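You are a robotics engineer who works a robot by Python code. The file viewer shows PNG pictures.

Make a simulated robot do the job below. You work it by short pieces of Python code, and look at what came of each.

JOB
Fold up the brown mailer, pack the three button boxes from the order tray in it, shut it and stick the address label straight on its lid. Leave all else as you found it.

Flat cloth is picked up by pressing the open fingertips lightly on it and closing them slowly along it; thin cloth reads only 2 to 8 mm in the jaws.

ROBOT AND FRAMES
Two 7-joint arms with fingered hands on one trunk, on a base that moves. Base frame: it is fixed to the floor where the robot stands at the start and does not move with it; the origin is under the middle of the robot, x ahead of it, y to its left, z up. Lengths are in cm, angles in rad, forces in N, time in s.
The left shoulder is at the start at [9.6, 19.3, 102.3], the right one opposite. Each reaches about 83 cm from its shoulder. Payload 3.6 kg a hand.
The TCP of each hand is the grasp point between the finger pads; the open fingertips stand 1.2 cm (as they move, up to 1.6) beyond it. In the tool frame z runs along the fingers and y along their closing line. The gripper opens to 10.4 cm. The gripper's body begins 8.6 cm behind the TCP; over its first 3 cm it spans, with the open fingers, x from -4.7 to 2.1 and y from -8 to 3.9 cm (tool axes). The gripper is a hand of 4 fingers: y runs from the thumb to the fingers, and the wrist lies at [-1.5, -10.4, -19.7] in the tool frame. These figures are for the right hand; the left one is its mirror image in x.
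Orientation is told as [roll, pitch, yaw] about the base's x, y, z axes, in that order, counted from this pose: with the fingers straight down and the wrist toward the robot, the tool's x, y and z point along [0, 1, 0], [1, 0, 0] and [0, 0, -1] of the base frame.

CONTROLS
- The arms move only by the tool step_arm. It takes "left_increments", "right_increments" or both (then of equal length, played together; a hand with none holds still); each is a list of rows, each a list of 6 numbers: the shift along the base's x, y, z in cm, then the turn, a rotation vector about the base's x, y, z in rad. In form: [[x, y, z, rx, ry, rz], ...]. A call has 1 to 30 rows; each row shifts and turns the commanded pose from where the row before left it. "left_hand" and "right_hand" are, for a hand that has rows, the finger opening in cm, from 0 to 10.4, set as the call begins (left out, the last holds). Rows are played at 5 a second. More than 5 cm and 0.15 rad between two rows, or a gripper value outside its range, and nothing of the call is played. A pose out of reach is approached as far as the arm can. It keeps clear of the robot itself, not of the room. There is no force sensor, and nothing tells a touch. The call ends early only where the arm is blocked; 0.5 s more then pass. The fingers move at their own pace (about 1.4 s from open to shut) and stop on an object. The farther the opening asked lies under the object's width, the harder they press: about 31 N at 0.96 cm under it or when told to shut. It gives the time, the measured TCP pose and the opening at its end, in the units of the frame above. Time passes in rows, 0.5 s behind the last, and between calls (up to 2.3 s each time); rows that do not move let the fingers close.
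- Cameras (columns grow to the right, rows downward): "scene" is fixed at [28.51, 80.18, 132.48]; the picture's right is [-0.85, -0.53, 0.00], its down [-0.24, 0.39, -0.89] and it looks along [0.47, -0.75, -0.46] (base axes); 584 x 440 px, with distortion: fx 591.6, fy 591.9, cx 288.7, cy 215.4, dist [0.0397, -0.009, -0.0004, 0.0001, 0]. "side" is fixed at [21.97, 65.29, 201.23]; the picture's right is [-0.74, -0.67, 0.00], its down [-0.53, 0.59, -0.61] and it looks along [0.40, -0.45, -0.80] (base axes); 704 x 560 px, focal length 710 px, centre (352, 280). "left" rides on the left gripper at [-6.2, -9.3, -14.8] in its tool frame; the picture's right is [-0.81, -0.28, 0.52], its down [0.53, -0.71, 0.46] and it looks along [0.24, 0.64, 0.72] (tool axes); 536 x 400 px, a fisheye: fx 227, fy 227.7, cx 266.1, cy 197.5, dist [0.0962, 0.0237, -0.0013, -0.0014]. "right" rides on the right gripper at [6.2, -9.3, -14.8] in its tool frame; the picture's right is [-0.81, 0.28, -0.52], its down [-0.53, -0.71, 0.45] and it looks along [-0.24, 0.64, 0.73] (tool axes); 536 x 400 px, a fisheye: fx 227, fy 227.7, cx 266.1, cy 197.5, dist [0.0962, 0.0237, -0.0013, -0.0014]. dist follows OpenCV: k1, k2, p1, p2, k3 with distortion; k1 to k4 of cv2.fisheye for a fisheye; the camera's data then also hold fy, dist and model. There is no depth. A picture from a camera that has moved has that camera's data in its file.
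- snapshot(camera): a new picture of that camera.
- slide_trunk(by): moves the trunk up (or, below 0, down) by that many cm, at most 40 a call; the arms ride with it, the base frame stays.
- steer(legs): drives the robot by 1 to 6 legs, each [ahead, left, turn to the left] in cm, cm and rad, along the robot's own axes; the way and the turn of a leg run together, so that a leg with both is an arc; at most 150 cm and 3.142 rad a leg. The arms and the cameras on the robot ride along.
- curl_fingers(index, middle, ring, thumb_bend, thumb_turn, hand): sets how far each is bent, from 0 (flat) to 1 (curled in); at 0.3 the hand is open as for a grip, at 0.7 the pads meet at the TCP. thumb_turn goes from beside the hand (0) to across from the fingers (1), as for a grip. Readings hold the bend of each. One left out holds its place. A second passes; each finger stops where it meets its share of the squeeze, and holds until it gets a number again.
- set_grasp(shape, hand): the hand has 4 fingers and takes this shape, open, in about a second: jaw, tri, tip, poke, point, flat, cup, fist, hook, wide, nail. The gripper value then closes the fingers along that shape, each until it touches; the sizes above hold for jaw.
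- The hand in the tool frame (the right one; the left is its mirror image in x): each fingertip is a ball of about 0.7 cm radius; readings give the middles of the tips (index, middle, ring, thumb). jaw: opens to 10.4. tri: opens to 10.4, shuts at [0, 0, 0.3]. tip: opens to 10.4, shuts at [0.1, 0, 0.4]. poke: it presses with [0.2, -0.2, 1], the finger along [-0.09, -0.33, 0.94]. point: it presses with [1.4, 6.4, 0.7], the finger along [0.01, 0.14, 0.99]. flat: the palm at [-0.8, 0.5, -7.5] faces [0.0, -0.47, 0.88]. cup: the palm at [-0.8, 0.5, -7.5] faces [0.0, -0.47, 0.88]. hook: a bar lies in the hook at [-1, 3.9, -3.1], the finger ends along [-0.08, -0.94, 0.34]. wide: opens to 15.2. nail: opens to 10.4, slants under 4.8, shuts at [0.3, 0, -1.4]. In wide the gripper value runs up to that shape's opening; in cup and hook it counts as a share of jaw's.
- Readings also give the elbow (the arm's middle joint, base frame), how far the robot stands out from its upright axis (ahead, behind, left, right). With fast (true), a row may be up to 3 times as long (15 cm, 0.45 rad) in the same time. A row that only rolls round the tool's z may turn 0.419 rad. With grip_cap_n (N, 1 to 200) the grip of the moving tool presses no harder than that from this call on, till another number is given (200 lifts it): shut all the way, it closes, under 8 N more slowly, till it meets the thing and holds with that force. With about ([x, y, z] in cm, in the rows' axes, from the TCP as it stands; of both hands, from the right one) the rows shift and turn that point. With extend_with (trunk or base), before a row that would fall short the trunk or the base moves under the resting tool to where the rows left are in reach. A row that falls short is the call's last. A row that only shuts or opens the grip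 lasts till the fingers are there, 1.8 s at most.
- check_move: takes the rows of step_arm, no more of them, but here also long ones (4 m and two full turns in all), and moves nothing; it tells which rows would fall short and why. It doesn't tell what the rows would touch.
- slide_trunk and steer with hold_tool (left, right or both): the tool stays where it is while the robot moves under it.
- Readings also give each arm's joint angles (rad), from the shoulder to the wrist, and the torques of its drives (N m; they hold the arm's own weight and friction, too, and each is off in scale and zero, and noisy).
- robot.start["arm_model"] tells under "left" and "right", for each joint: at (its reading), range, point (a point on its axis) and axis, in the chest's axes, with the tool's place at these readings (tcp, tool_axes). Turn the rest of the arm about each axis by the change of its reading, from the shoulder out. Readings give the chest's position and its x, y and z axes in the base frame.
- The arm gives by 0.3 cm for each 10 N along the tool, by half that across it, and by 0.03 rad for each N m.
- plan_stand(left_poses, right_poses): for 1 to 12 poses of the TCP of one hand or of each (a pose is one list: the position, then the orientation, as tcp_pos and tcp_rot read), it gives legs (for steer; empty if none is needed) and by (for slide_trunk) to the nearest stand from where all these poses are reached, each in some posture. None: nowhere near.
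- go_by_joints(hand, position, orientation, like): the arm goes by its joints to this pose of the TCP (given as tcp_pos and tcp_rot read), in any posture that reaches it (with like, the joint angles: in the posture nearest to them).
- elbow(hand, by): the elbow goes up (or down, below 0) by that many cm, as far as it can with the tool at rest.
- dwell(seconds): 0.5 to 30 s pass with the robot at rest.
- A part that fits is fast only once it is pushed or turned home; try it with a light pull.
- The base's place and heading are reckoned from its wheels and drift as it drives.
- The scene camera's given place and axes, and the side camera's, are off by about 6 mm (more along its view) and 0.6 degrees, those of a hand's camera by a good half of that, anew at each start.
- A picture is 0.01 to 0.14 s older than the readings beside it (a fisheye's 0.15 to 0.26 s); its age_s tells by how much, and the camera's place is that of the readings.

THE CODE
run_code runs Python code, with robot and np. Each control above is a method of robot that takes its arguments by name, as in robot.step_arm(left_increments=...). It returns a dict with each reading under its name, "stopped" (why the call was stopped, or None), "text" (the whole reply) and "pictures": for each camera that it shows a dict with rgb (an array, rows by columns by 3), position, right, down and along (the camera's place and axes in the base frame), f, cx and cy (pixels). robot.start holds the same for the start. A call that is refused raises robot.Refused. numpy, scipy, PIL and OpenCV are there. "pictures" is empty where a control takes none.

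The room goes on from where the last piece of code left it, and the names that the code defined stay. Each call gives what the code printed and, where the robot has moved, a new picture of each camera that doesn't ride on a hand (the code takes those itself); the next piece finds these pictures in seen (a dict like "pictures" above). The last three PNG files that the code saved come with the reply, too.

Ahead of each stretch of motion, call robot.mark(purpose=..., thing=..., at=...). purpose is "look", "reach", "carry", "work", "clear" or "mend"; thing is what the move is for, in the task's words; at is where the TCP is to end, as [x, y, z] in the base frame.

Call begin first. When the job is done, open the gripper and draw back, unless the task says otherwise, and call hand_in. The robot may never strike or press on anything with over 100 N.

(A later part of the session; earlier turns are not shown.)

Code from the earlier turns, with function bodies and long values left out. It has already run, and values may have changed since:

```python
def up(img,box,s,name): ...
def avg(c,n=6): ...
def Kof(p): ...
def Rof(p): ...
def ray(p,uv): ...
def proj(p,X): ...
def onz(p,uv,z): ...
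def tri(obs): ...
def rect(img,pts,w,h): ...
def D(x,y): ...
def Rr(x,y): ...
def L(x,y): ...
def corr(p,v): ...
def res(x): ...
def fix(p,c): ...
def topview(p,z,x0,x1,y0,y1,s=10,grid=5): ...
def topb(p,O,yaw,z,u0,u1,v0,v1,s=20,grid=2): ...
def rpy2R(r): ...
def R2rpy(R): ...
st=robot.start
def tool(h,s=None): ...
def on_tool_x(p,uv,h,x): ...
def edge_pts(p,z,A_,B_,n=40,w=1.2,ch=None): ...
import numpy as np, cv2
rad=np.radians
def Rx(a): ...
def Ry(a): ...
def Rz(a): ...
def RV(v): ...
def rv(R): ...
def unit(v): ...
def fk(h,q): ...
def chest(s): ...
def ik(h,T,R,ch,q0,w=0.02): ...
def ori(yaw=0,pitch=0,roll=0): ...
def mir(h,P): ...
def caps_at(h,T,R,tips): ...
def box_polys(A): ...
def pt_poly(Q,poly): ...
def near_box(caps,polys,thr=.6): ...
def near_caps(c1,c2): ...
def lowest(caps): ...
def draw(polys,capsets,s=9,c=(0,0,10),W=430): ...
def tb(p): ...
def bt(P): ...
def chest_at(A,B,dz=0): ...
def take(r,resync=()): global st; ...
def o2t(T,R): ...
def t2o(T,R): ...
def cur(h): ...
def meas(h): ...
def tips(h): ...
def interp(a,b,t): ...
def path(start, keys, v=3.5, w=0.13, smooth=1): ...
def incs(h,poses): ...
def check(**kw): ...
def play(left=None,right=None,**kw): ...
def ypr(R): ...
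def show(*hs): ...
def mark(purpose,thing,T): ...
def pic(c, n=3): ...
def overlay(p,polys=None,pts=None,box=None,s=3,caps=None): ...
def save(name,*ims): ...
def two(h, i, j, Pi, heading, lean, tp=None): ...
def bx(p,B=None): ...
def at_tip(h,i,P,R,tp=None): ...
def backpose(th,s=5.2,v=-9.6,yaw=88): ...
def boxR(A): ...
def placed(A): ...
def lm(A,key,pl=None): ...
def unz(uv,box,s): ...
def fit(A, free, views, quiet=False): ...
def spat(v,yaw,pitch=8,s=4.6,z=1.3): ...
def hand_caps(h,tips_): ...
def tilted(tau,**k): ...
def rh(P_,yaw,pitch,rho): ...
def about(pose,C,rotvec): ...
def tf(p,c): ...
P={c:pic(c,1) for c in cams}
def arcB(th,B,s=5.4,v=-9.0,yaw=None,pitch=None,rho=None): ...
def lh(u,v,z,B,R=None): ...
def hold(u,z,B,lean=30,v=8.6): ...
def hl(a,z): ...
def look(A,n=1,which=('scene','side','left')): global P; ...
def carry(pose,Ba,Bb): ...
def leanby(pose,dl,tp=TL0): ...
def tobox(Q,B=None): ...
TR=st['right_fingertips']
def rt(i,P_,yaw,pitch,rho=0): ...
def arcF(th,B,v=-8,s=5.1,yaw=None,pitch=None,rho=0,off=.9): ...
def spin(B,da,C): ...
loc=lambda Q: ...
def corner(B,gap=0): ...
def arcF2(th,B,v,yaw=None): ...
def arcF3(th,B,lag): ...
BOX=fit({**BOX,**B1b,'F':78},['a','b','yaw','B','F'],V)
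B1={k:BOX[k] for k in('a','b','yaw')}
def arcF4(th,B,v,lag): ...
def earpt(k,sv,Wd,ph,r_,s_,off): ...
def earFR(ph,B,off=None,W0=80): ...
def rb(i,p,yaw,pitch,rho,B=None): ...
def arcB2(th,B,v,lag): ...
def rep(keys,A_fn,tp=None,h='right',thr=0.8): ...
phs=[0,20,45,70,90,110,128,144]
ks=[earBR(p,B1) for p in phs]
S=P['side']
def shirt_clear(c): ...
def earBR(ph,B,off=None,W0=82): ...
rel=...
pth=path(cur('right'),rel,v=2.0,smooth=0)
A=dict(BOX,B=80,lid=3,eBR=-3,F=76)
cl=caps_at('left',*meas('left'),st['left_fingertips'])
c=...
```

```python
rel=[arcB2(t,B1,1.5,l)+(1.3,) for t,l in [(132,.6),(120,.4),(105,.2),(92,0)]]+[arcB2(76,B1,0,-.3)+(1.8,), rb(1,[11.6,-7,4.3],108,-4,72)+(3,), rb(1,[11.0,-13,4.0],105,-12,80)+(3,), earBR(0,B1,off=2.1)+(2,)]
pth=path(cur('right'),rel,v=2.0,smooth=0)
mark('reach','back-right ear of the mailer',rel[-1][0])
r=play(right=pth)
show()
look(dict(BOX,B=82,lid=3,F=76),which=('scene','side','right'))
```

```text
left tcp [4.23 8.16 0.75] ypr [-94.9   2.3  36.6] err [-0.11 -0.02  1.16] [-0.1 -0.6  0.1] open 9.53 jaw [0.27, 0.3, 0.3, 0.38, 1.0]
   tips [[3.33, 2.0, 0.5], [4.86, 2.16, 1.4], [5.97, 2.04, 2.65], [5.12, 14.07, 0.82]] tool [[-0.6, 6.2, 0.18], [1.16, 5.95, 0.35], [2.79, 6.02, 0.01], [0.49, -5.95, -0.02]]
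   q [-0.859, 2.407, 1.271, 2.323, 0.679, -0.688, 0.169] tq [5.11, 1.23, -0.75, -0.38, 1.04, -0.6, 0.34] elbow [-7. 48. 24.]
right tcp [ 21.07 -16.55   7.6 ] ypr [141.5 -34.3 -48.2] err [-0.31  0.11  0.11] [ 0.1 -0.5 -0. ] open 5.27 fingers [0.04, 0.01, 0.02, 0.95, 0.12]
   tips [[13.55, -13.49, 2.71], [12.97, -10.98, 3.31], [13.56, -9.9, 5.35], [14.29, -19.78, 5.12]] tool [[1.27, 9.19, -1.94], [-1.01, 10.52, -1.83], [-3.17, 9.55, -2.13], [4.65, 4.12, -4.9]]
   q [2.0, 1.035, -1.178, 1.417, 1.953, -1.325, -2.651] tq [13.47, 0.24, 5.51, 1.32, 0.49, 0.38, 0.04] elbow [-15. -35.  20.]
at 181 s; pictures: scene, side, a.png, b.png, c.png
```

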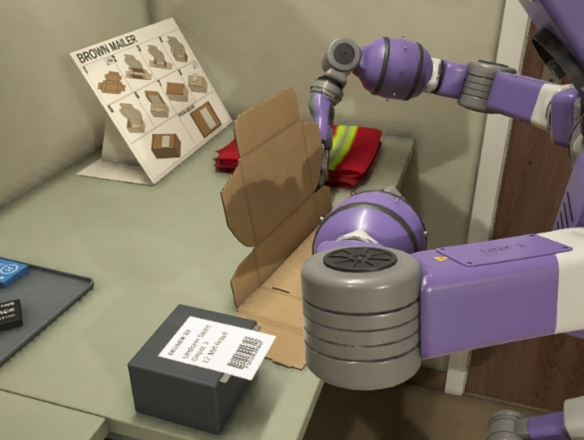

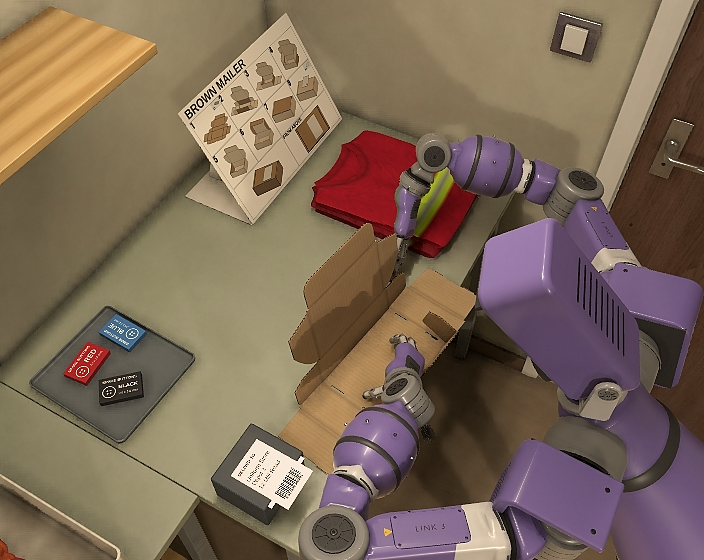

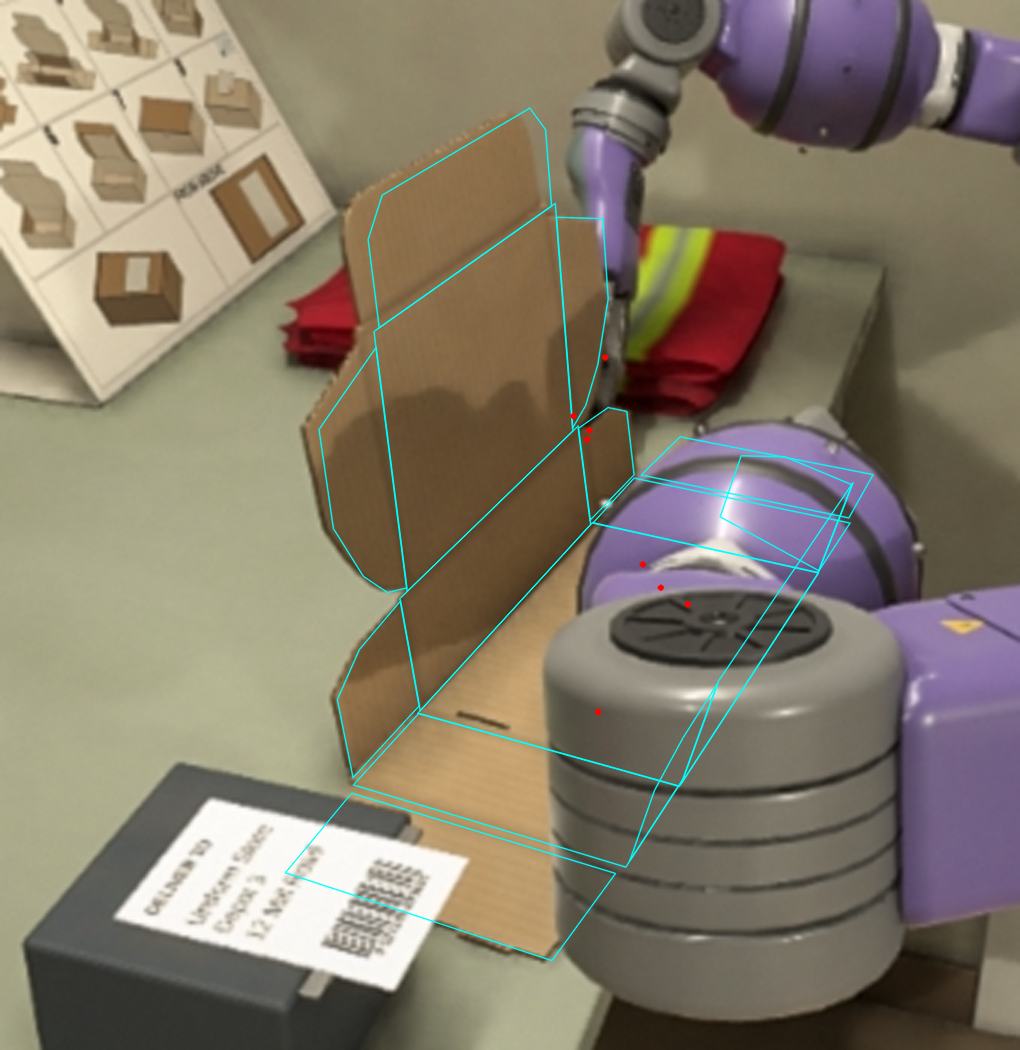

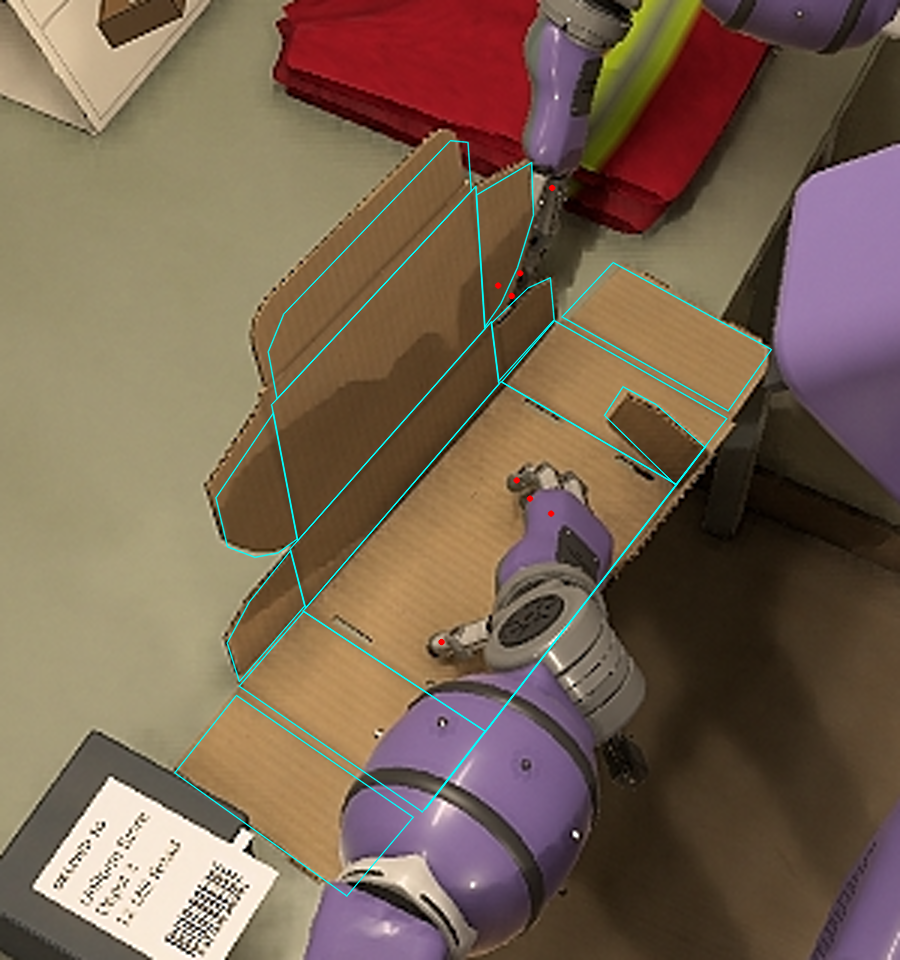

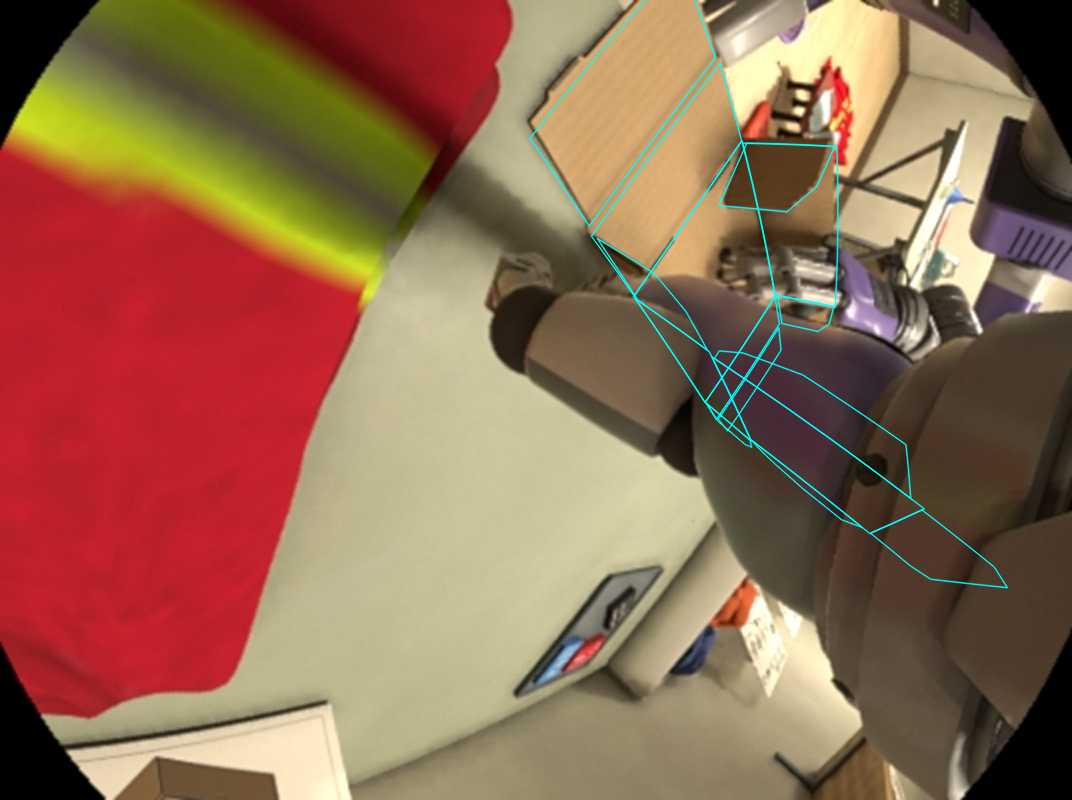

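```python
BOX.update(a=5.45,B=81,lid=0,F=84,dR=2); B1=dict(a=5.45,b=5.88,yaw=-7.6); BOX['yaw']=-7.6
phs=[0,20,45,70,90,110,128,140,147]
ks=[earBR(p,B1,W0=81) for p in phs]
pth=path(cur('right'),ks,v=1.6,smooth=0)+[ks[-1]]*4
print(len(pth)); check(right=pth)
mark('work','back-right ear of the mailer',ks[-1][0])
r=play(right=pth)
show()
print(np.round(tobox(tips('right')),1))
look(dict(BOX,B=76,eBR=143,F=76),which=('side','right','left'))
```

```text
16
right every row is in reach
right fingertips at the last pose, as now bent (base frame): [[71.8, -2.1, 83.2], [71.1, 0.0, 84.4], [71.5, 0.4, 86.7], [72.7, -8.8, 83.4]]
left tcp [4.25 8.17 1.22] ypr [-95.6   3.8  36.7] err [-0.09 -0.01  1.63] [-1.6 -0.6 -0.6] open 9.62 jaw [0.27, 0.3, 0.3, 0.37, 1.0]
   tips [[3.28, 2.01, 1.13], [4.81, 2.17, 2.03], [5.92, 2.08, 3.27], [5.12, 14.21, 0.96]] tool [[-0.6, 6.2, 0.18], [1.16, 5.95, 0.35], [2.79, 6.02, 0.01], [0.31, -6.1, 0.05]]
   q [-0.859, 2.386, 1.272, 2.327, 0.682, -0.651, 0.161] tq [2.64, 1.78, -2.95, -0.52, 1.24, -0.72, 0.18] elbow [-7. 49. 24.]
right tcp [ 16.46 -10.33   7.36] ypr [120.7 -24.1 -67.6] err [ 0.26 -0.21  0.39] [ 0.1 -0.8 -0.4] open 5.13 fingers [0.09, 0.05, 0.02, 1.0, 0.19]
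   tips [[10.94, -4.62, 3.3], [10.69, -2.41, 4.6], [10.71, -1.9, 7.01], [9.63, -11.17, 3.46]] tool [[1.21, 8.72, -1.49], [-1.0, 10.04, -1.41], [-3.3, 9.45, -2.06], [4.65, 4.12, -4.9]]
   q [1.785, 1.265, -1.161, 1.881, 2.068, -0.745, -2.445] tq [5.66, -2.66, 1.22, 8.08, 2.02, -1.97, 0.26] elbow [-21. -38.  19.]
[[  6.8  -9.7   3.3]
 [  6.3  -7.5   4.6]
 [  6.2  -7.    7. ]
 [  6.4 -16.3   3.5]]
at 188 s; pictures: scene, side, a.png, b.png, c.png
```

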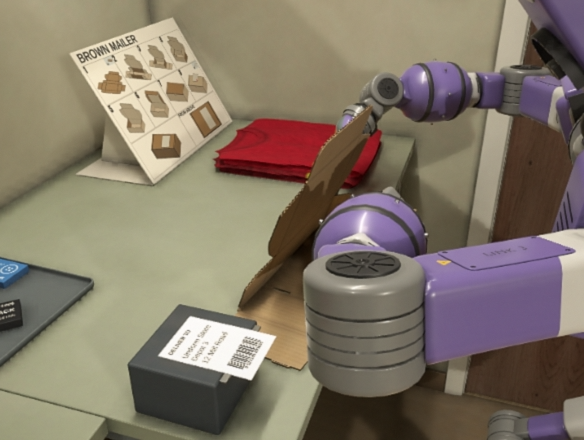

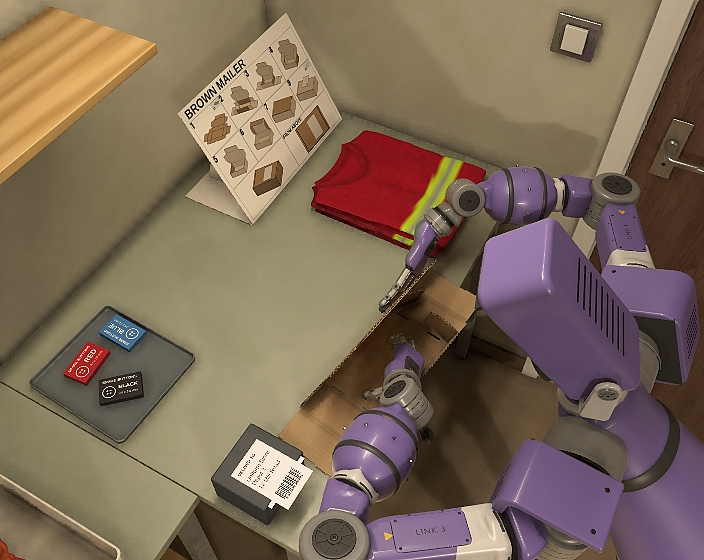

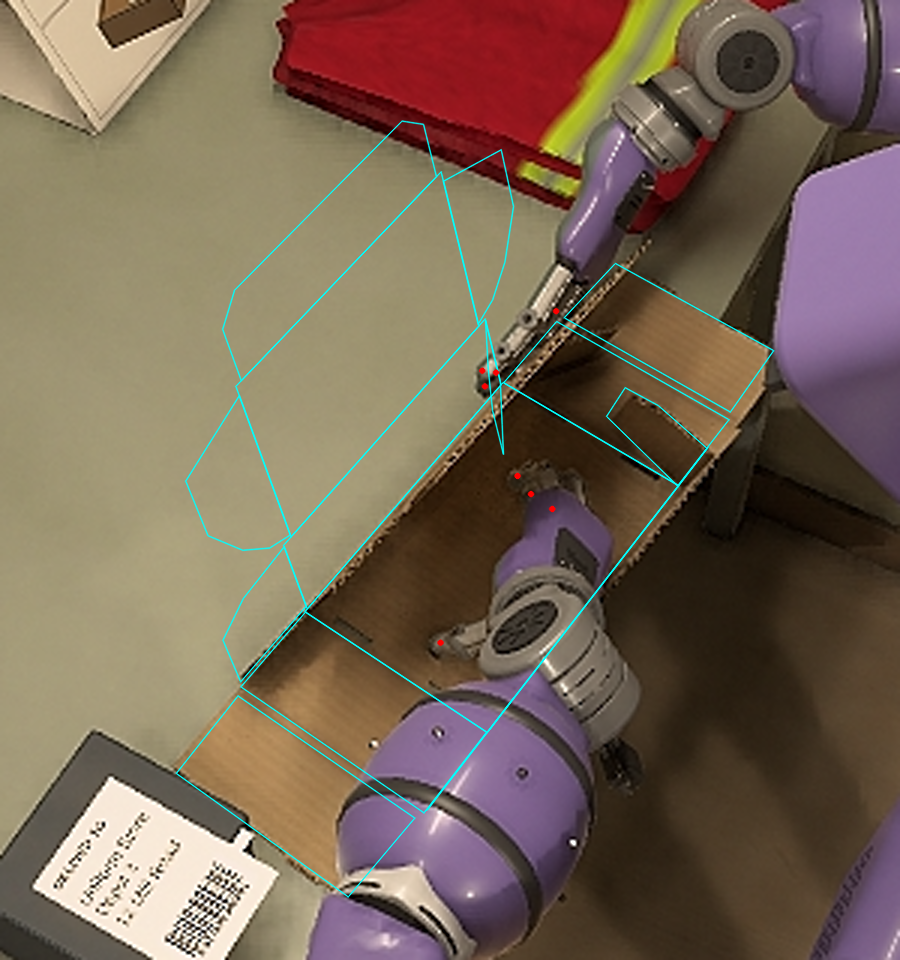

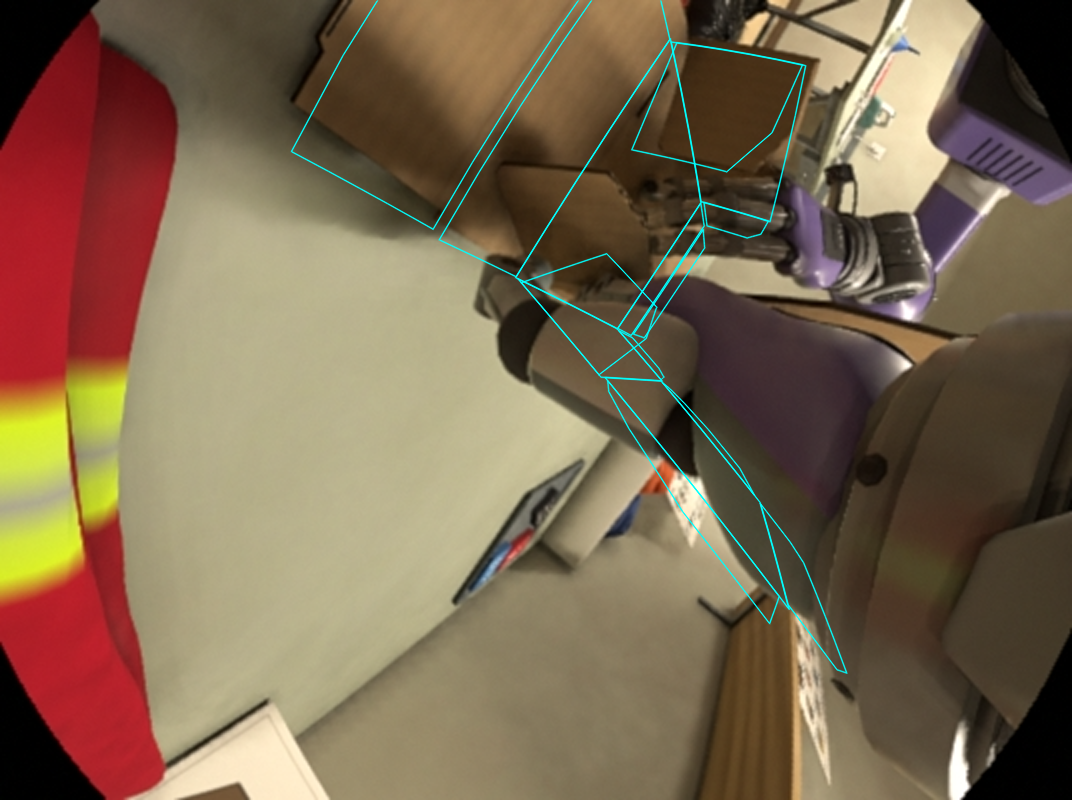

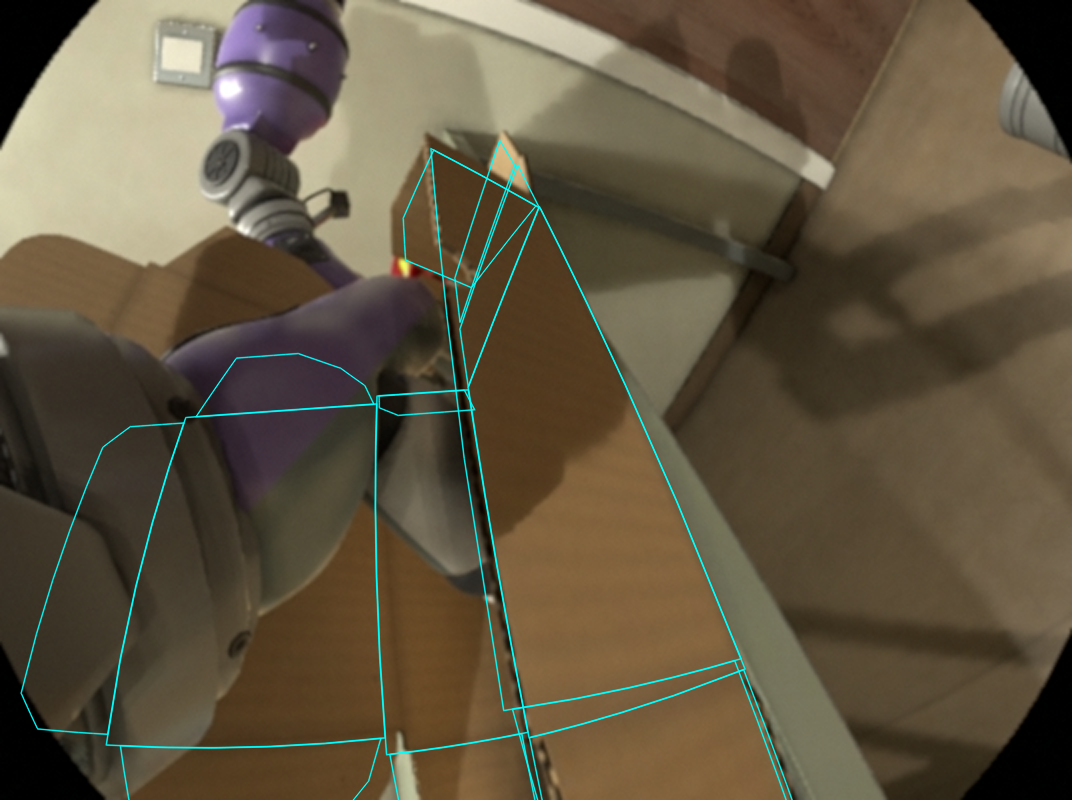

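```python
def earBR(ph,B,off=None,W0=81,r_=5.3,s_=2.9):
    off=np.interp(ph,[0,60,140],[.9,.6,.45]) if off is None else off
    Wd=W0+6*np.cos(rad(ph))*min(1,max(ph,0)/45)
    return rb(1,earpt('B',-1,Wd,ph,r_,s_,off),np.interp(ph,[0,45,90,140],[101,96,88,80]),np.interp(ph,[0,30,80],[9,11,22]),np.interp(ph,[0,45,120],[-100,-98,-80]),B)
for p in [0,20,45,70,90,110,128,144]:
    k=earBR(p,B1); c=caps_at('right',k[0],k[1],TR)
    print('  ',p,np.round(tobox(k[0]+(k[1]@np.array(TR).T).T),1).tolist(),shirt_clear(c),lowest(c),near_box(c,placed(dict(BOX,B=81+6*np.cos(rad(p))*min(1,p/45),lid=0,eBR=p,F=76)),1.5),near_caps(c,cl))
rel=[rb(1,[8.6,-8,4.4],92,3,86)+(1.2,), rb(1,[11.5,-9.5,4.4],101,-2,82)+(2,), rb(1,[11.6,-15.5,5],102,-4,50)+(3,), rb(1,[11.2,-17,4.5],101,4,-25)+(3,), earBR(0,B1,off=2.2)+(2,)]
pth=path(cur('right'),rel,v=2.0,w=0.14,smooth=0)
A=dict(BOX,B=80,lid=0,eBR=0,F=76)
for k in pth[3:]:
    c=caps_at('right',k[0],k[1],TR); print(np.round(tobox(k[0]+k[1]@np.array(TR[1])),1),shirt_clear(c),lowest(c),near_box(c,placed(A),1.0))
print(len(pth)); check(right=pth)
```

```text
0 [[8.6, -16.2, 5.3], [8.5, -16.2, 2.8], [8.4, -18.2, 1.4], [8.5, -19.3, 11.9]] (np.float64(0.8), 'palm') (0.68, 'ring2') {('index2', 'eBR'): -0.1, ('middle2', 'eBR'): 0.2, ('ring2', 'eBR'): 0.4, ('ring2', 'oR'): 1.1, ('ring2', 'iR'): 1.3} (13.2, 'middle2', 'ring2')
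   20 [[6.5, -16.2, 5.6], [6.4, -16.2, 3.1], [6.3, -18.1, 1.6], [6.2, -19.5, 12.1]] (np.float64(0.9), 'palm') (0.9, 'ring2') {('index2', 'eBR'): -0.1, ('middle2', 'eBR'): 0.1, ('ring2', 'eBR'): 0.8, ('ring2', 'oR'): 0.8, ('ring2', 'iR'): 0.8} (12.3, 'middle2', 'ring2')
   45 [[4.2, -15.3, 5.7], [4.1, -15.2, 3.3], [3.9, -17.0, 1.6], [3.7, -19.1, 12.0]] (np.float64(0.9), 'palm') (0.93, 'ring2') {('index2', 'eBR'): -0.1, ('middle2', 'eBR'): -0.0, ('ring2', 'eBR'): 1.2, ('ring2', 'oR'): 0.8, ('ring2', 'iR'): 1.3} (10.5, 'middle2', 'ring2')
   70 [[2.6, -13.7, 6.0], [2.8, -13.3, 3.6], [2.6, -14.9, 1.8], [1.4, -18.1, 11.8]] (np.float64(2.1), 'palm') (1.03, 'ring2') {('index2', 'eBR'): 0.1, ('middle2', 'eBR'): -0.1, ('ring2', 'eBR'): 1.4, ('ring2', 'oR'): 0.9} (8.4, 'middle2', 'ring2')
   90 [[2.0, -12.0, 6.2], [2.4, -11.5, 3.8], [2.3, -13.0, 1.9], [0.2, -16.5, 11.7]] (np.float64(2.8), 'wrist') (1.2, 'ring2') {('index2', 'eBR'): 0.3, ('middle2', 'eBR'): -0.2, ('ring2', 'eBR'): 1.4, ('ring2', 'oR'): 1.1} (6.6, 'middle2', 'ring2')
   110 [[2.1, -10.1, 6.3], [2.6, -9.6, 4.0], [2.7, -11.2, 2.1], [-0.3, -14.5, 11.7]] (np.float64(3.5), 'wrist') (1.35, 'ring2') {('index2', 'eBR'): 0.6, ('middle2', 'eBR'): -0.2, ('ring2', 'base'): 1.2, ('ring2', 'eBR'): 1.1, ('ring2', 'oR'): 1.2} (4.9, 'middle2', 'ring2')
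   128 [[2.7, -8.5, 6.2], [3.4, -8.1, 3.9], [3.5, -9.6, 2.1], [-0.0, -12.8, 11.6]] (np.float64(3.7), 'wrist') (1.34, 'ring2') {('index2', 'eBR'): 0.8, ('middle2', 'eBR'): -0.3, ('ring2', 'base'): 1.2, ('ring2', 'eBR'): 0.7} (3.8, 'middle2', 'ring2')
   144 [[3.7, -7.3, 6.1], [4.5, -6.9, 3.8], [4.5, -8.5, 1.9], [0.8, -11.5, 11.4]] (np.float64(3.4), 'wrist') (1.18, 'ring2') {('index2', 'eBR'): 1.0, ('middle2', 'eBR'): -0.3, ('ring2', 'base'): 1.0, ('ring2', 'eBR'): 0.3} (3.5, 'middle2', 'ring2')
[ 8.6 -8.   4.4] (np.float64(4.9), 'thumb1') (2.59, 'index2') {('index1', 'eBR'): -0.5, ('index2', 'B'): 0.1, ('index2', 'eBR'): -0.5, ('middle1', 'B'): -0.2, ('middle1', 'eBR'): -0.2, ('middle1', 'lid'): 0.5, ('middle1', 'dR'): -0.6, ('middle2', 'B'): -0.5, ('middle2', 'eBR'): -0.5, ('middle2', 'lid'): -0.2, ('middle2', 'dR'): -0.4, ('ring1', 'lid'): -0.1, ('ring1', 'dR'): -0.5, ('ring2', 'B'): -0.2, ('ring2', 'lid'): -0.4, ('ring2', 'dR'): -0.4, ('palm', 'dR'): -1.5}
[10.  -8.7  4.4] (np.float64(4.5), 'thumb1') (2.67, 'index2') {('middle1', 'dR'): 1.0, ('palm', 'dR'): 0.2}
[11.5 -9.5  4.4] (np.float64(4.3), 'thumb1') (2.79, 'index2') {}
[ 11.3 -11.    4.6] (np.float64(3.5), 'thumb1') (3.07, 'index2') {}
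[ 11.3 -12.5   4.8] (np.float64(2.8), 'thumb2') (3.32, 'index2') {}
[ 11.4 -14.    5. ] (np.float64(2.1), 'thumb3') (3.54, 'index2') {}
[ 11.6 -15.5   5. ] (np.float64(1.2), 'thumb3') (3.72, 'index2') {}
[ 11.3 -15.3   5.4] (np.float64(2.0), 'thumb3') (4.22, 'index2') {}
[ 11.  -15.2   5.7] (np.float64(2.7), 'thumb3') (4.66, 'index2') {}
[ 10.9 -15.1   5.9] (np.float64(3.4), 'thumb3') (5.04, 'index2') {('index2', 'eBR'): 0.9}
[ 10.9 -15.1   6.1] (np.float64(4.0), 'thumb3') (5.33, 'index2') {('index2', 'eBR'): 0.8}
[ 10.9 -15.2   6.1] (np.float64(4.5), 'thumb3') (5.36, 'middle2') {('index2', 'eBR'): 0.8}
[ 10.9 -15.4   6. ] (np.float64(5.0), 'thumb3') (5.27, 'middle2') {('index2', 'eBR'): 0.8}
[ 11.  -15.7   5.8] (np.float64(5.3), 'thumb2') (5.07, 'middle2') {('index2', 'eBR'): 0.8}
[ 11.1 -16.    5.5] (np.float64(5.5), 'thumb2') (4.75, 'middle2') {('index2', 'eBR'): 0.9}
[ 11.2 -16.5   5. ] (np.float64(5.0), 'ring1') (4.22, 'ring2') {('index2', 'eBR'): 0.9}
[ 11.2 -17.    4.5] (np.float64(3.9), 'ring1') (3.46, 'ring2') {('index2', 'eBR'): 0.9}
[ 11.5 -16.7   4.6] (np.float64(3.8), 'ring1') (3.31, 'ring2') {}
[ 11.7 -16.5   4.6] (np.float64(3.7), 'ring1') (3.09, 'ring2') {}
[ 11.9 -16.3   4.5] (np.float64(3.4), 'ring1') (2.82, 'ring2') {}
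[ 12.  -16.2   4.3] (np.float64(3.1), 'ring1') (2.5, 'ring2') {}
[ 11.9 -16.1   4.1] (np.float64(2.7), 'palm') (2.14, 'ring2') {}
[ 11.7 -16.1   3.8] (np.float64(2.3), 'palm') (1.78, 'ring2') {}
[ 11.4 -16.1   3.5] (np.float64(1.8), 'palm') (1.41, 'ring2') {}
[ 11.  -16.1   3.2] (np.float64(1.4), 'palm') (1.06, 'ring2') {}
[ 10.5 -16.2   2.9] (np.float64(1.0), 'palm') (0.74, 'ring2') {}
[  9.8 -16.2   2.6] (np.float64(0.6), 'palm') (0.47, 'ring2') {}
30
right every row is in reach
right fingertips at the last pose, as now bent (base frame): [[75.2, -8.6, 85.7], [75.5, -8.7, 83.2], [76.0, -10.6, 81.6], [76.5, -11.7, 91.5]]
at 191 s; pictures: scene, side
```

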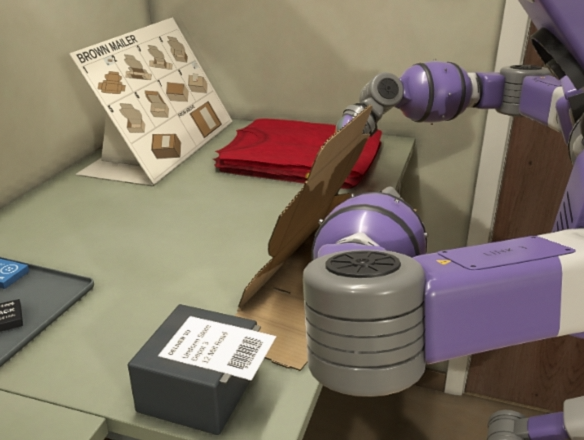

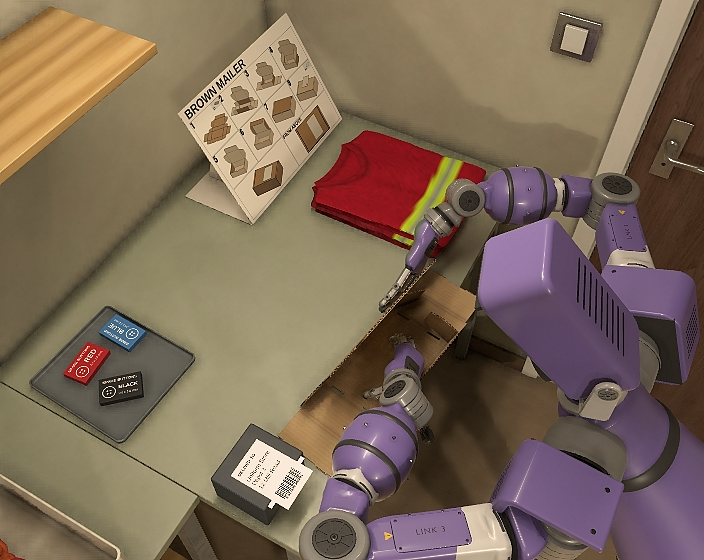

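```python
def earBR(ph,B,off=None,W0=81,r_=5.3,s_=3.0):
    off=np.interp(ph,[0,60,140],[.9,.6,.45]) if off is None else off
    Wd=W0+6*np.cos(rad(ph))*min(1,max(ph,0)/45)
    return rb(1,earpt('B',-1,Wd,ph,r_,s_,off),np.interp(ph,[0,45,90,140],[103,97,88,80]),np.interp(ph,[0,30,80],[8,11,22]),np.interp(ph,[0,45,130],[-116,-112,-82]),B)
for p in [0,20,45,70,90,110,128,144]:
    k=earBR(p,B1); c=caps_at('right',k[0],k[1],TR)
    print('  ',p,shirt_clear(c),lowest(c),near_box(c,placed(dict(BOX,B=81+6*np.cos(rad(p))*min(1,p/45),lid=0,eBR=p,F=76)),1.5))
rel=[rb(1,[8.8,-8,4.4],93,3,86)+(1.3,), rb(1,[11.8,-10,4.6],102,-2,80)+(2.2,), rb(1,[12,-15.5,5.2],103,-4,45)+(3,), rb(1,[12,-16.5,5],103,2,-10)+(3,), rb(1,[11.5,-16.5,4.2],103,6,-65)+(3,), earBR(0,B1,off=2.0,s_=3.3)+(2,)]
pth=path(cur('right'),rel,v=2.0,w=0.145,smooth=0)
print(len(pth)); check(right=pth[:30])
mark('mend','back-right ear of the mailer',rel[-1][0])
r=play(right=pth)
show()
look(dict(BOX,B=81,lid=0,F=76),which=('scene','side','right'))
```

```text
0 (np.float64(1.3), 'palm') (1.0, 'ring2') {('index2', 'eBR'): 0.5, ('middle2', 'eBR'): 0.2, ('ring2', 'eBR'): 0.0, ('ring2', 'oR'): 1.1, ('ring2', 'iR'): 1.2}
   20 (np.float64(1.2), 'palm') (1.18, 'ring2') {('index2', 'eBR'): 0.4, ('middle2', 'eBR'): 0.1, ('ring2', 'eBR'): 0.4, ('ring2', 'oR'): 1.1, ('ring2', 'iR'): 1.1}
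   45 (np.float64(1.1), 'palm') (1.18, 'ring2') {('index2', 'eBR'): 0.3, ('middle2', 'eBR'): -0.0, ('ring2', 'eBR'): 0.8, ('ring2', 'oR'): 1.0, ('ring2', 'iR'): 1.5}
   70 (np.float64(2.4), 'palm') (1.21, 'ring2') {('index2', 'eBR'): 0.2, ('middle2', 'eBR'): -0.1, ('ring2', 'eBR'): 1.3, ('ring2', 'oR'): 1.1}
   90 (np.float64(2.9), 'wrist') (1.33, 'ring2') {('index2', 'eBR'): 0.3, ('middle2', 'eBR'): -0.2, ('ring2', 'eBR'): 1.3, ('ring2', 'oR'): 1.2}
   110 (np.float64(3.6), 'wrist') (1.44, 'ring2') {('index2', 'eBR'): 0.5, ('middle2', 'eBR'): -0.2, ('ring2', 'base'): 1.3, ('ring2', 'eBR'): 1.2, ('ring2', 'oR'): 1.3}
   128 (np.float64(3.8), 'wrist') (1.43, 'ring2') {('index2', 'eBR'): 0.8, ('middle2', 'eBR'): -0.3, ('ring2', 'base'): 1.3, ('ring2', 'eBR'): 0.7}
   144 (np.float64(3.4), 'wrist') (1.27, 'ring2') {('index2', 'eBR'): 0.9, ('middle2', 'eBR'): -0.3, ('ring2', 'base'): 1.1, ('ring2', 'eBR'): 0.3}
32
right every row is in reach
right fingertips at the last pose, as now bent (base frame): [[76.3, -8.5, 86.4], [76.6, -8.5, 83.8], [77.1, -10.5, 82.4], [77.8, -11.3, 92.3]]
left tcp [4.14 8.14 0.74] ypr [-95.1   2.3  36.7] err [-0.2  -0.04  1.15] [-0.2 -0.7 -0.2] open 9.54 jaw [0.28, 0.3, 0.3, 0.38, 1.0]
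   tips [[3.22, 1.98, 0.49], [4.75, 2.14, 1.4], [5.85, 2.02, 2.65], [4.97, 14.08, 0.74]] tool [[-0.6, 6.2, 0.18], [1.16, 5.95, 0.35], [2.79, 6.02, 0.01], [0.38, -5.98, -0.02]]
   q [-0.862, 2.409, 1.267, 2.321, 0.677, -0.682, 0.168] tq [4.34, 1.16, -0.34, -0.86, 0.98, -0.69, 0.4] elbow [-7. 48. 24.]
right tcp [  6.25 -15.8   10.68] ypr [ 49.5 -39.2  88.5] err [-0.2   0.12  0.09] [0.3 0.1 0.5] open 5.26 fingers [0.05, 0.01, 0.02, 0.99, 0.13]
   tips [[12.9, -11.08, 5.78], [12.53, -11.25, 3.27], [11.31, -13.18, 2.2], [13.92, -14.18, 11.78]] tool [[1.14, 9.22, -2.02], [-1.03, 10.52, -1.79], [-3.3, 9.45, -2.06], [4.65, 4.12, -4.9]]
   q [2.066, 0.976, -1.562, 1.012, 2.677, -1.801, 0.318] tq [13.91, 0.08, 3.99, 1.23, 0.91, 0.07, -0.14] elbow [-13. -33.  20.]
at 203 s; pictures: scene, side, a.png, b.png, c.png
```

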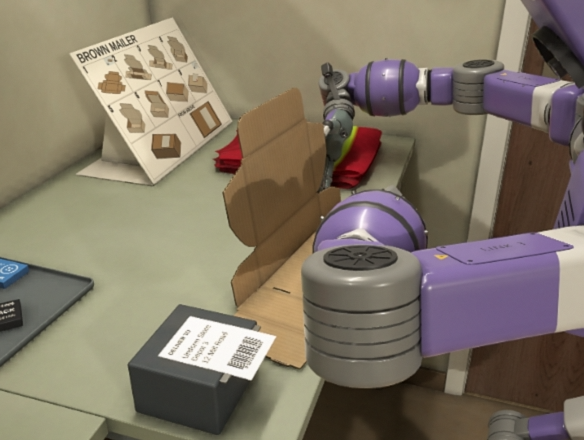

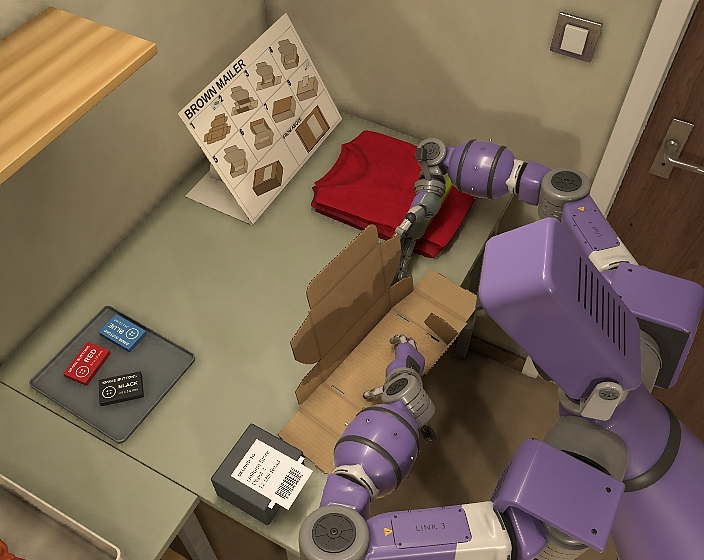

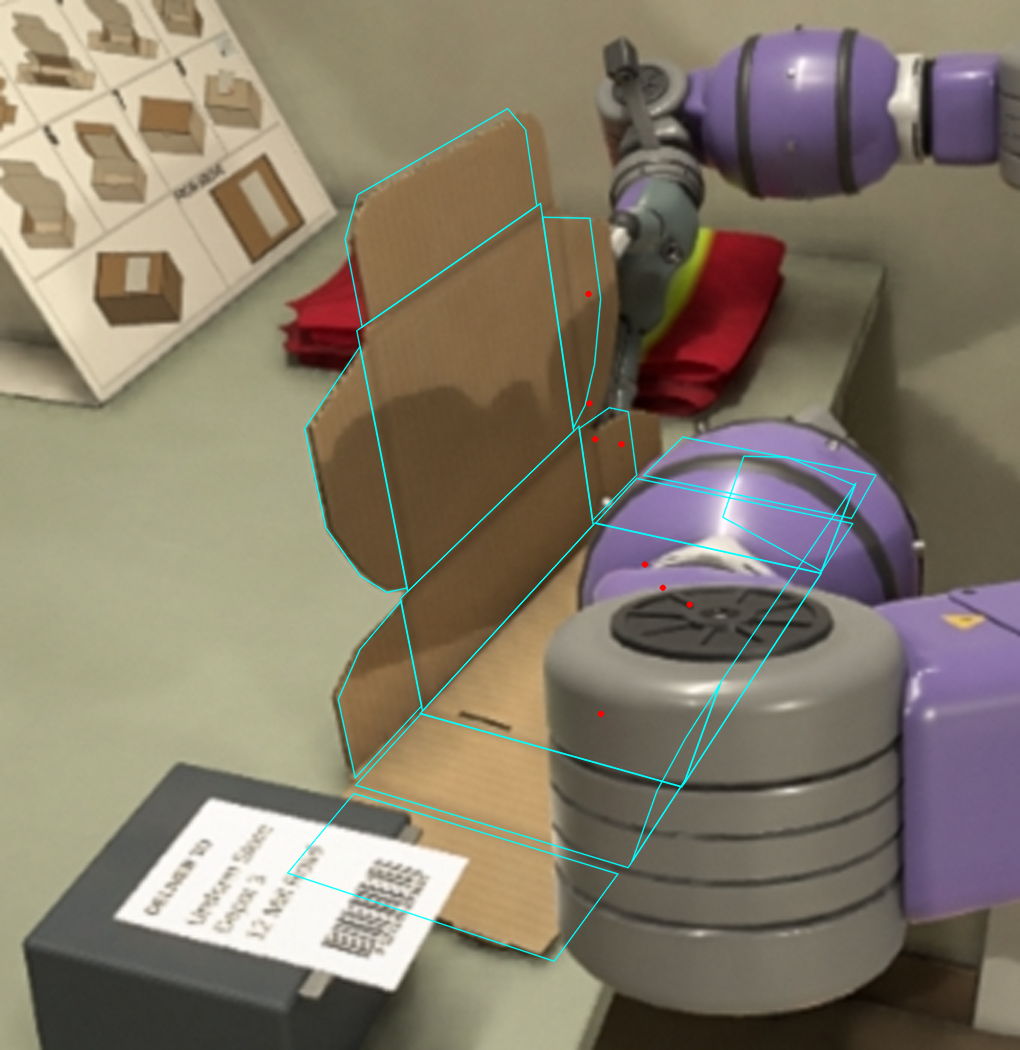

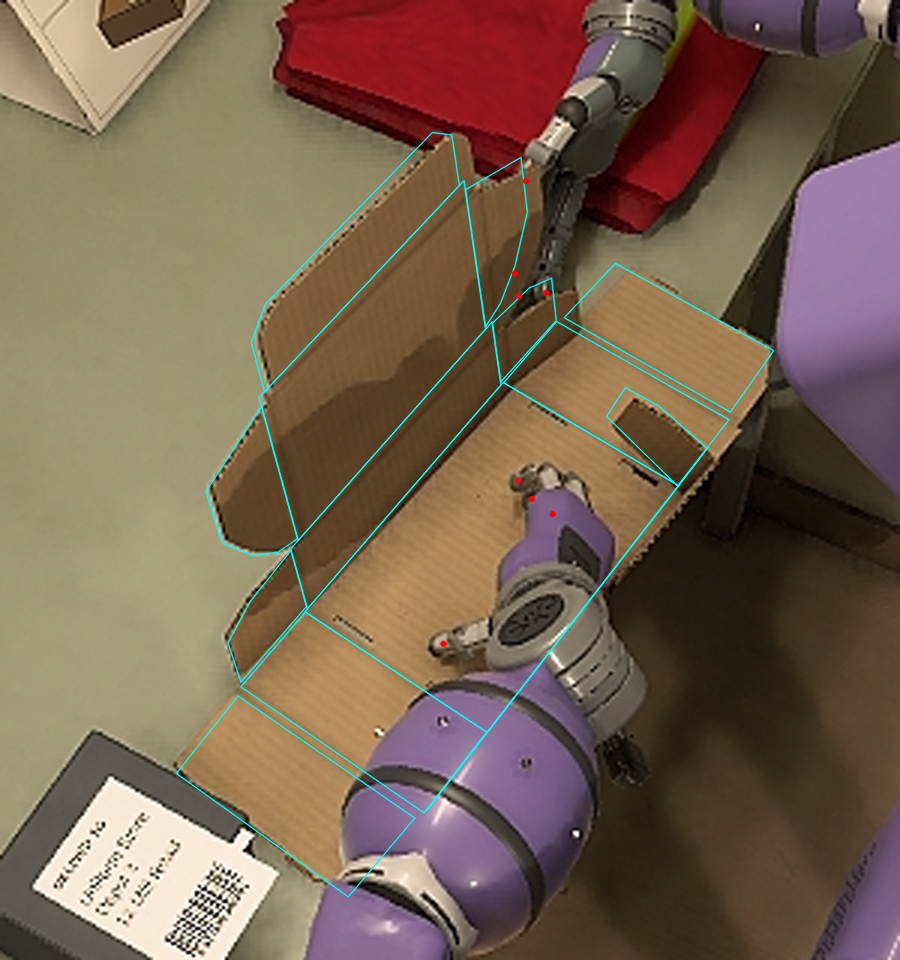

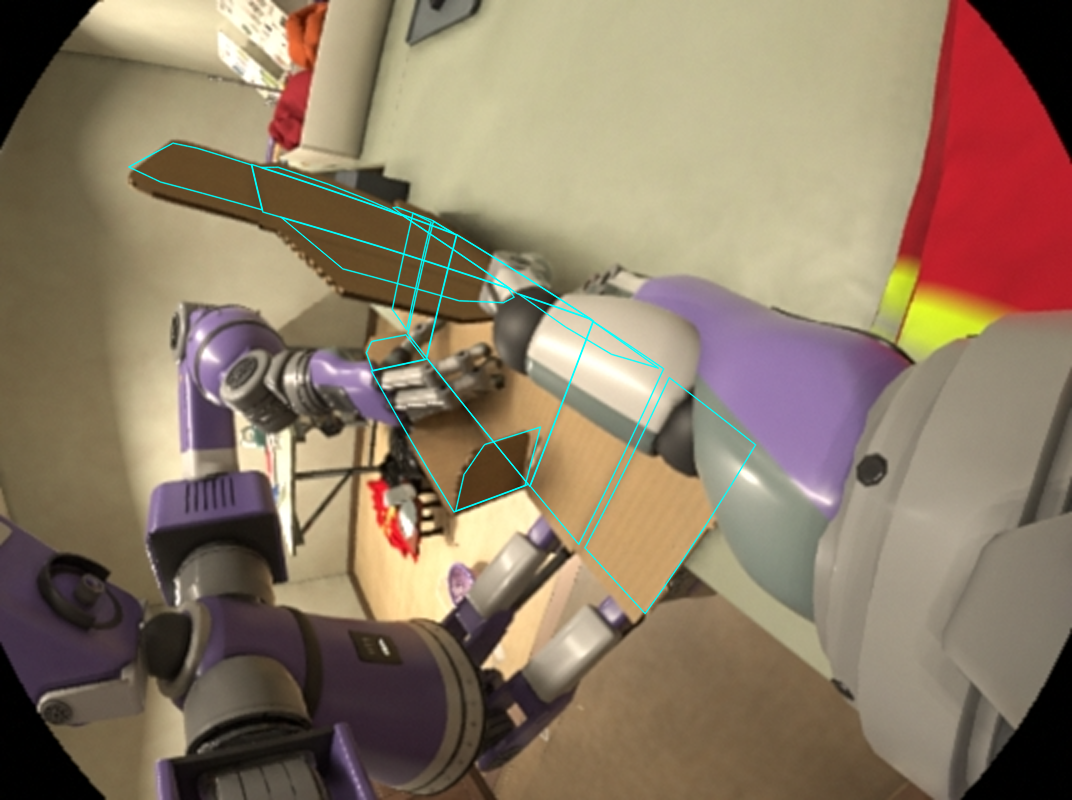

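```python
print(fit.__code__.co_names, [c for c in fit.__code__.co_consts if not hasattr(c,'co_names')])
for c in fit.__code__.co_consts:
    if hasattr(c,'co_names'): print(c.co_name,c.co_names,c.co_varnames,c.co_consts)
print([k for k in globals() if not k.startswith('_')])
for k,v in box_polys({}).items(): print(k,np.round(v,2).tolist())
```

```text
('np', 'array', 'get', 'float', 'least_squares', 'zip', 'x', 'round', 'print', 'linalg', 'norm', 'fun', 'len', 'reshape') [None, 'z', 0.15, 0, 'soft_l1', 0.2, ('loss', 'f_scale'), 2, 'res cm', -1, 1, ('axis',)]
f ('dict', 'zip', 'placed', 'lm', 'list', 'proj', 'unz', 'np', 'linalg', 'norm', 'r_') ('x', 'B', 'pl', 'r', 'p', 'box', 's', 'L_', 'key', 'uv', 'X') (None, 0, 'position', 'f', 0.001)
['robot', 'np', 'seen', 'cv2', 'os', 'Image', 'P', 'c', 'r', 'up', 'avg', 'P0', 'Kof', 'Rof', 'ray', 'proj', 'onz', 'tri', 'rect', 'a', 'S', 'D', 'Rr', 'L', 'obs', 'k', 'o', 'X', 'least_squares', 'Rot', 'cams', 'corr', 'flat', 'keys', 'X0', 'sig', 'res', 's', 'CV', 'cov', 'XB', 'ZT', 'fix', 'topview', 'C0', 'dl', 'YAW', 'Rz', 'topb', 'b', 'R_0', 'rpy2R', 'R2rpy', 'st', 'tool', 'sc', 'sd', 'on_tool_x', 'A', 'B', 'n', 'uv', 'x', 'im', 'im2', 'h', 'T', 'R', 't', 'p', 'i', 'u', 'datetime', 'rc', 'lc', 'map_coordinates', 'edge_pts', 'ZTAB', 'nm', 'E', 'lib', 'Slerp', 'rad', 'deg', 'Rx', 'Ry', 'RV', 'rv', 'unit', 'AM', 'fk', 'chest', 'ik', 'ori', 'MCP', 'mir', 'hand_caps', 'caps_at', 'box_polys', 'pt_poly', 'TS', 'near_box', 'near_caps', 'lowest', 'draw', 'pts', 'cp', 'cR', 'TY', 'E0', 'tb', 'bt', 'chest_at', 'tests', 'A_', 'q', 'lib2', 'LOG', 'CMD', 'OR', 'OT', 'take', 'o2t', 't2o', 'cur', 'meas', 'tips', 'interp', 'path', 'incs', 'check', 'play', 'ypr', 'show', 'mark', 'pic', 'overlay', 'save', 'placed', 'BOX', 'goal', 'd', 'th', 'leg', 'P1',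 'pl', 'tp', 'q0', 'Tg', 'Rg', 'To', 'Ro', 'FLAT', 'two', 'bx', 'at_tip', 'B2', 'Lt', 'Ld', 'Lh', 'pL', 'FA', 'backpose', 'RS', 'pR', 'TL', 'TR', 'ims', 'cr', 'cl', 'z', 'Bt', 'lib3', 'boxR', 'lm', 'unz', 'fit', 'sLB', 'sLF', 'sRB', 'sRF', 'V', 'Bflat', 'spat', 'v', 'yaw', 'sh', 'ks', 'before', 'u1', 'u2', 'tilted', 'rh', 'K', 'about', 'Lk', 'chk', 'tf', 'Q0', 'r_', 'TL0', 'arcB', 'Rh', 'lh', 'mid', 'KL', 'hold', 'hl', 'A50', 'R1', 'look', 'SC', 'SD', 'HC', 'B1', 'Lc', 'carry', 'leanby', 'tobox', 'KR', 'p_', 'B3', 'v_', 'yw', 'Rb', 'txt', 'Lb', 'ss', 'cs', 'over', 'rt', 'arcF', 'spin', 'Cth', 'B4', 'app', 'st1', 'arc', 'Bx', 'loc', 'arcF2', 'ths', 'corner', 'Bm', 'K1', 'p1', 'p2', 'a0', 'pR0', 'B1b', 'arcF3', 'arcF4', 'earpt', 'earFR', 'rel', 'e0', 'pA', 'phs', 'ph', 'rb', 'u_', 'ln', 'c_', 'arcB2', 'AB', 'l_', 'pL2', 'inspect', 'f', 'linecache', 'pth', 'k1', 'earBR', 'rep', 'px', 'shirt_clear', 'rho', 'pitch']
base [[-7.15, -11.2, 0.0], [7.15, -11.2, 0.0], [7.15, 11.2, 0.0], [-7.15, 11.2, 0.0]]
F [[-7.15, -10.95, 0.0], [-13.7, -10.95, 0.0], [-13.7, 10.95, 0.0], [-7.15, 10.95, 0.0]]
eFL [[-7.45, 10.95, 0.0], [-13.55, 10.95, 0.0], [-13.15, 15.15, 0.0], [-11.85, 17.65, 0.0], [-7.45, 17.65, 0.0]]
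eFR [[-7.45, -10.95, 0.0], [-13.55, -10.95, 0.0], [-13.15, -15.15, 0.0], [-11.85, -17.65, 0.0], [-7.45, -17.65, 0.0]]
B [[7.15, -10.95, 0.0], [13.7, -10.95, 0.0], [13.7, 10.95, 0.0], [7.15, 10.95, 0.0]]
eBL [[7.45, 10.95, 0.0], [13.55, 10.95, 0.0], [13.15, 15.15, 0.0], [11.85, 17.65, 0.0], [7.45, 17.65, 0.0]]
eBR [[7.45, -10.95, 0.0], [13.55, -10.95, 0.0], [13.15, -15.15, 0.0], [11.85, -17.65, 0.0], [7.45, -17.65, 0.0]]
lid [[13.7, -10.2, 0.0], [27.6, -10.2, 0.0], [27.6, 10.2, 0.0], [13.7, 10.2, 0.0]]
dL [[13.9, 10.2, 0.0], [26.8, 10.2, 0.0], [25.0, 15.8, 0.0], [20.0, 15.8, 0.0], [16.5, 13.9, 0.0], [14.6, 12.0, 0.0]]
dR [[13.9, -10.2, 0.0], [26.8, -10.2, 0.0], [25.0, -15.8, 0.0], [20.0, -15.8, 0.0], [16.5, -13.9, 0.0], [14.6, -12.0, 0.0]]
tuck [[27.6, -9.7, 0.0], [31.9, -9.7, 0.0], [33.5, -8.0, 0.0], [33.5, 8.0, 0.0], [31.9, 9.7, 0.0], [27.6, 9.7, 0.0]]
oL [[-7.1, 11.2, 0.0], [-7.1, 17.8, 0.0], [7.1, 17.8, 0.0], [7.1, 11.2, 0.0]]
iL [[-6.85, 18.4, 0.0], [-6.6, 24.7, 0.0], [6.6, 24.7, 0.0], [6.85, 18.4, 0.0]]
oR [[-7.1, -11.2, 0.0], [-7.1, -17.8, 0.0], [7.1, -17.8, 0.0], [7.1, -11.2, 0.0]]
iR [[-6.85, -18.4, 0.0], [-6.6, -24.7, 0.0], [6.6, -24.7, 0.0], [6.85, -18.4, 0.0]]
at 203 s; pictures: none, as the robot has not moved
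```

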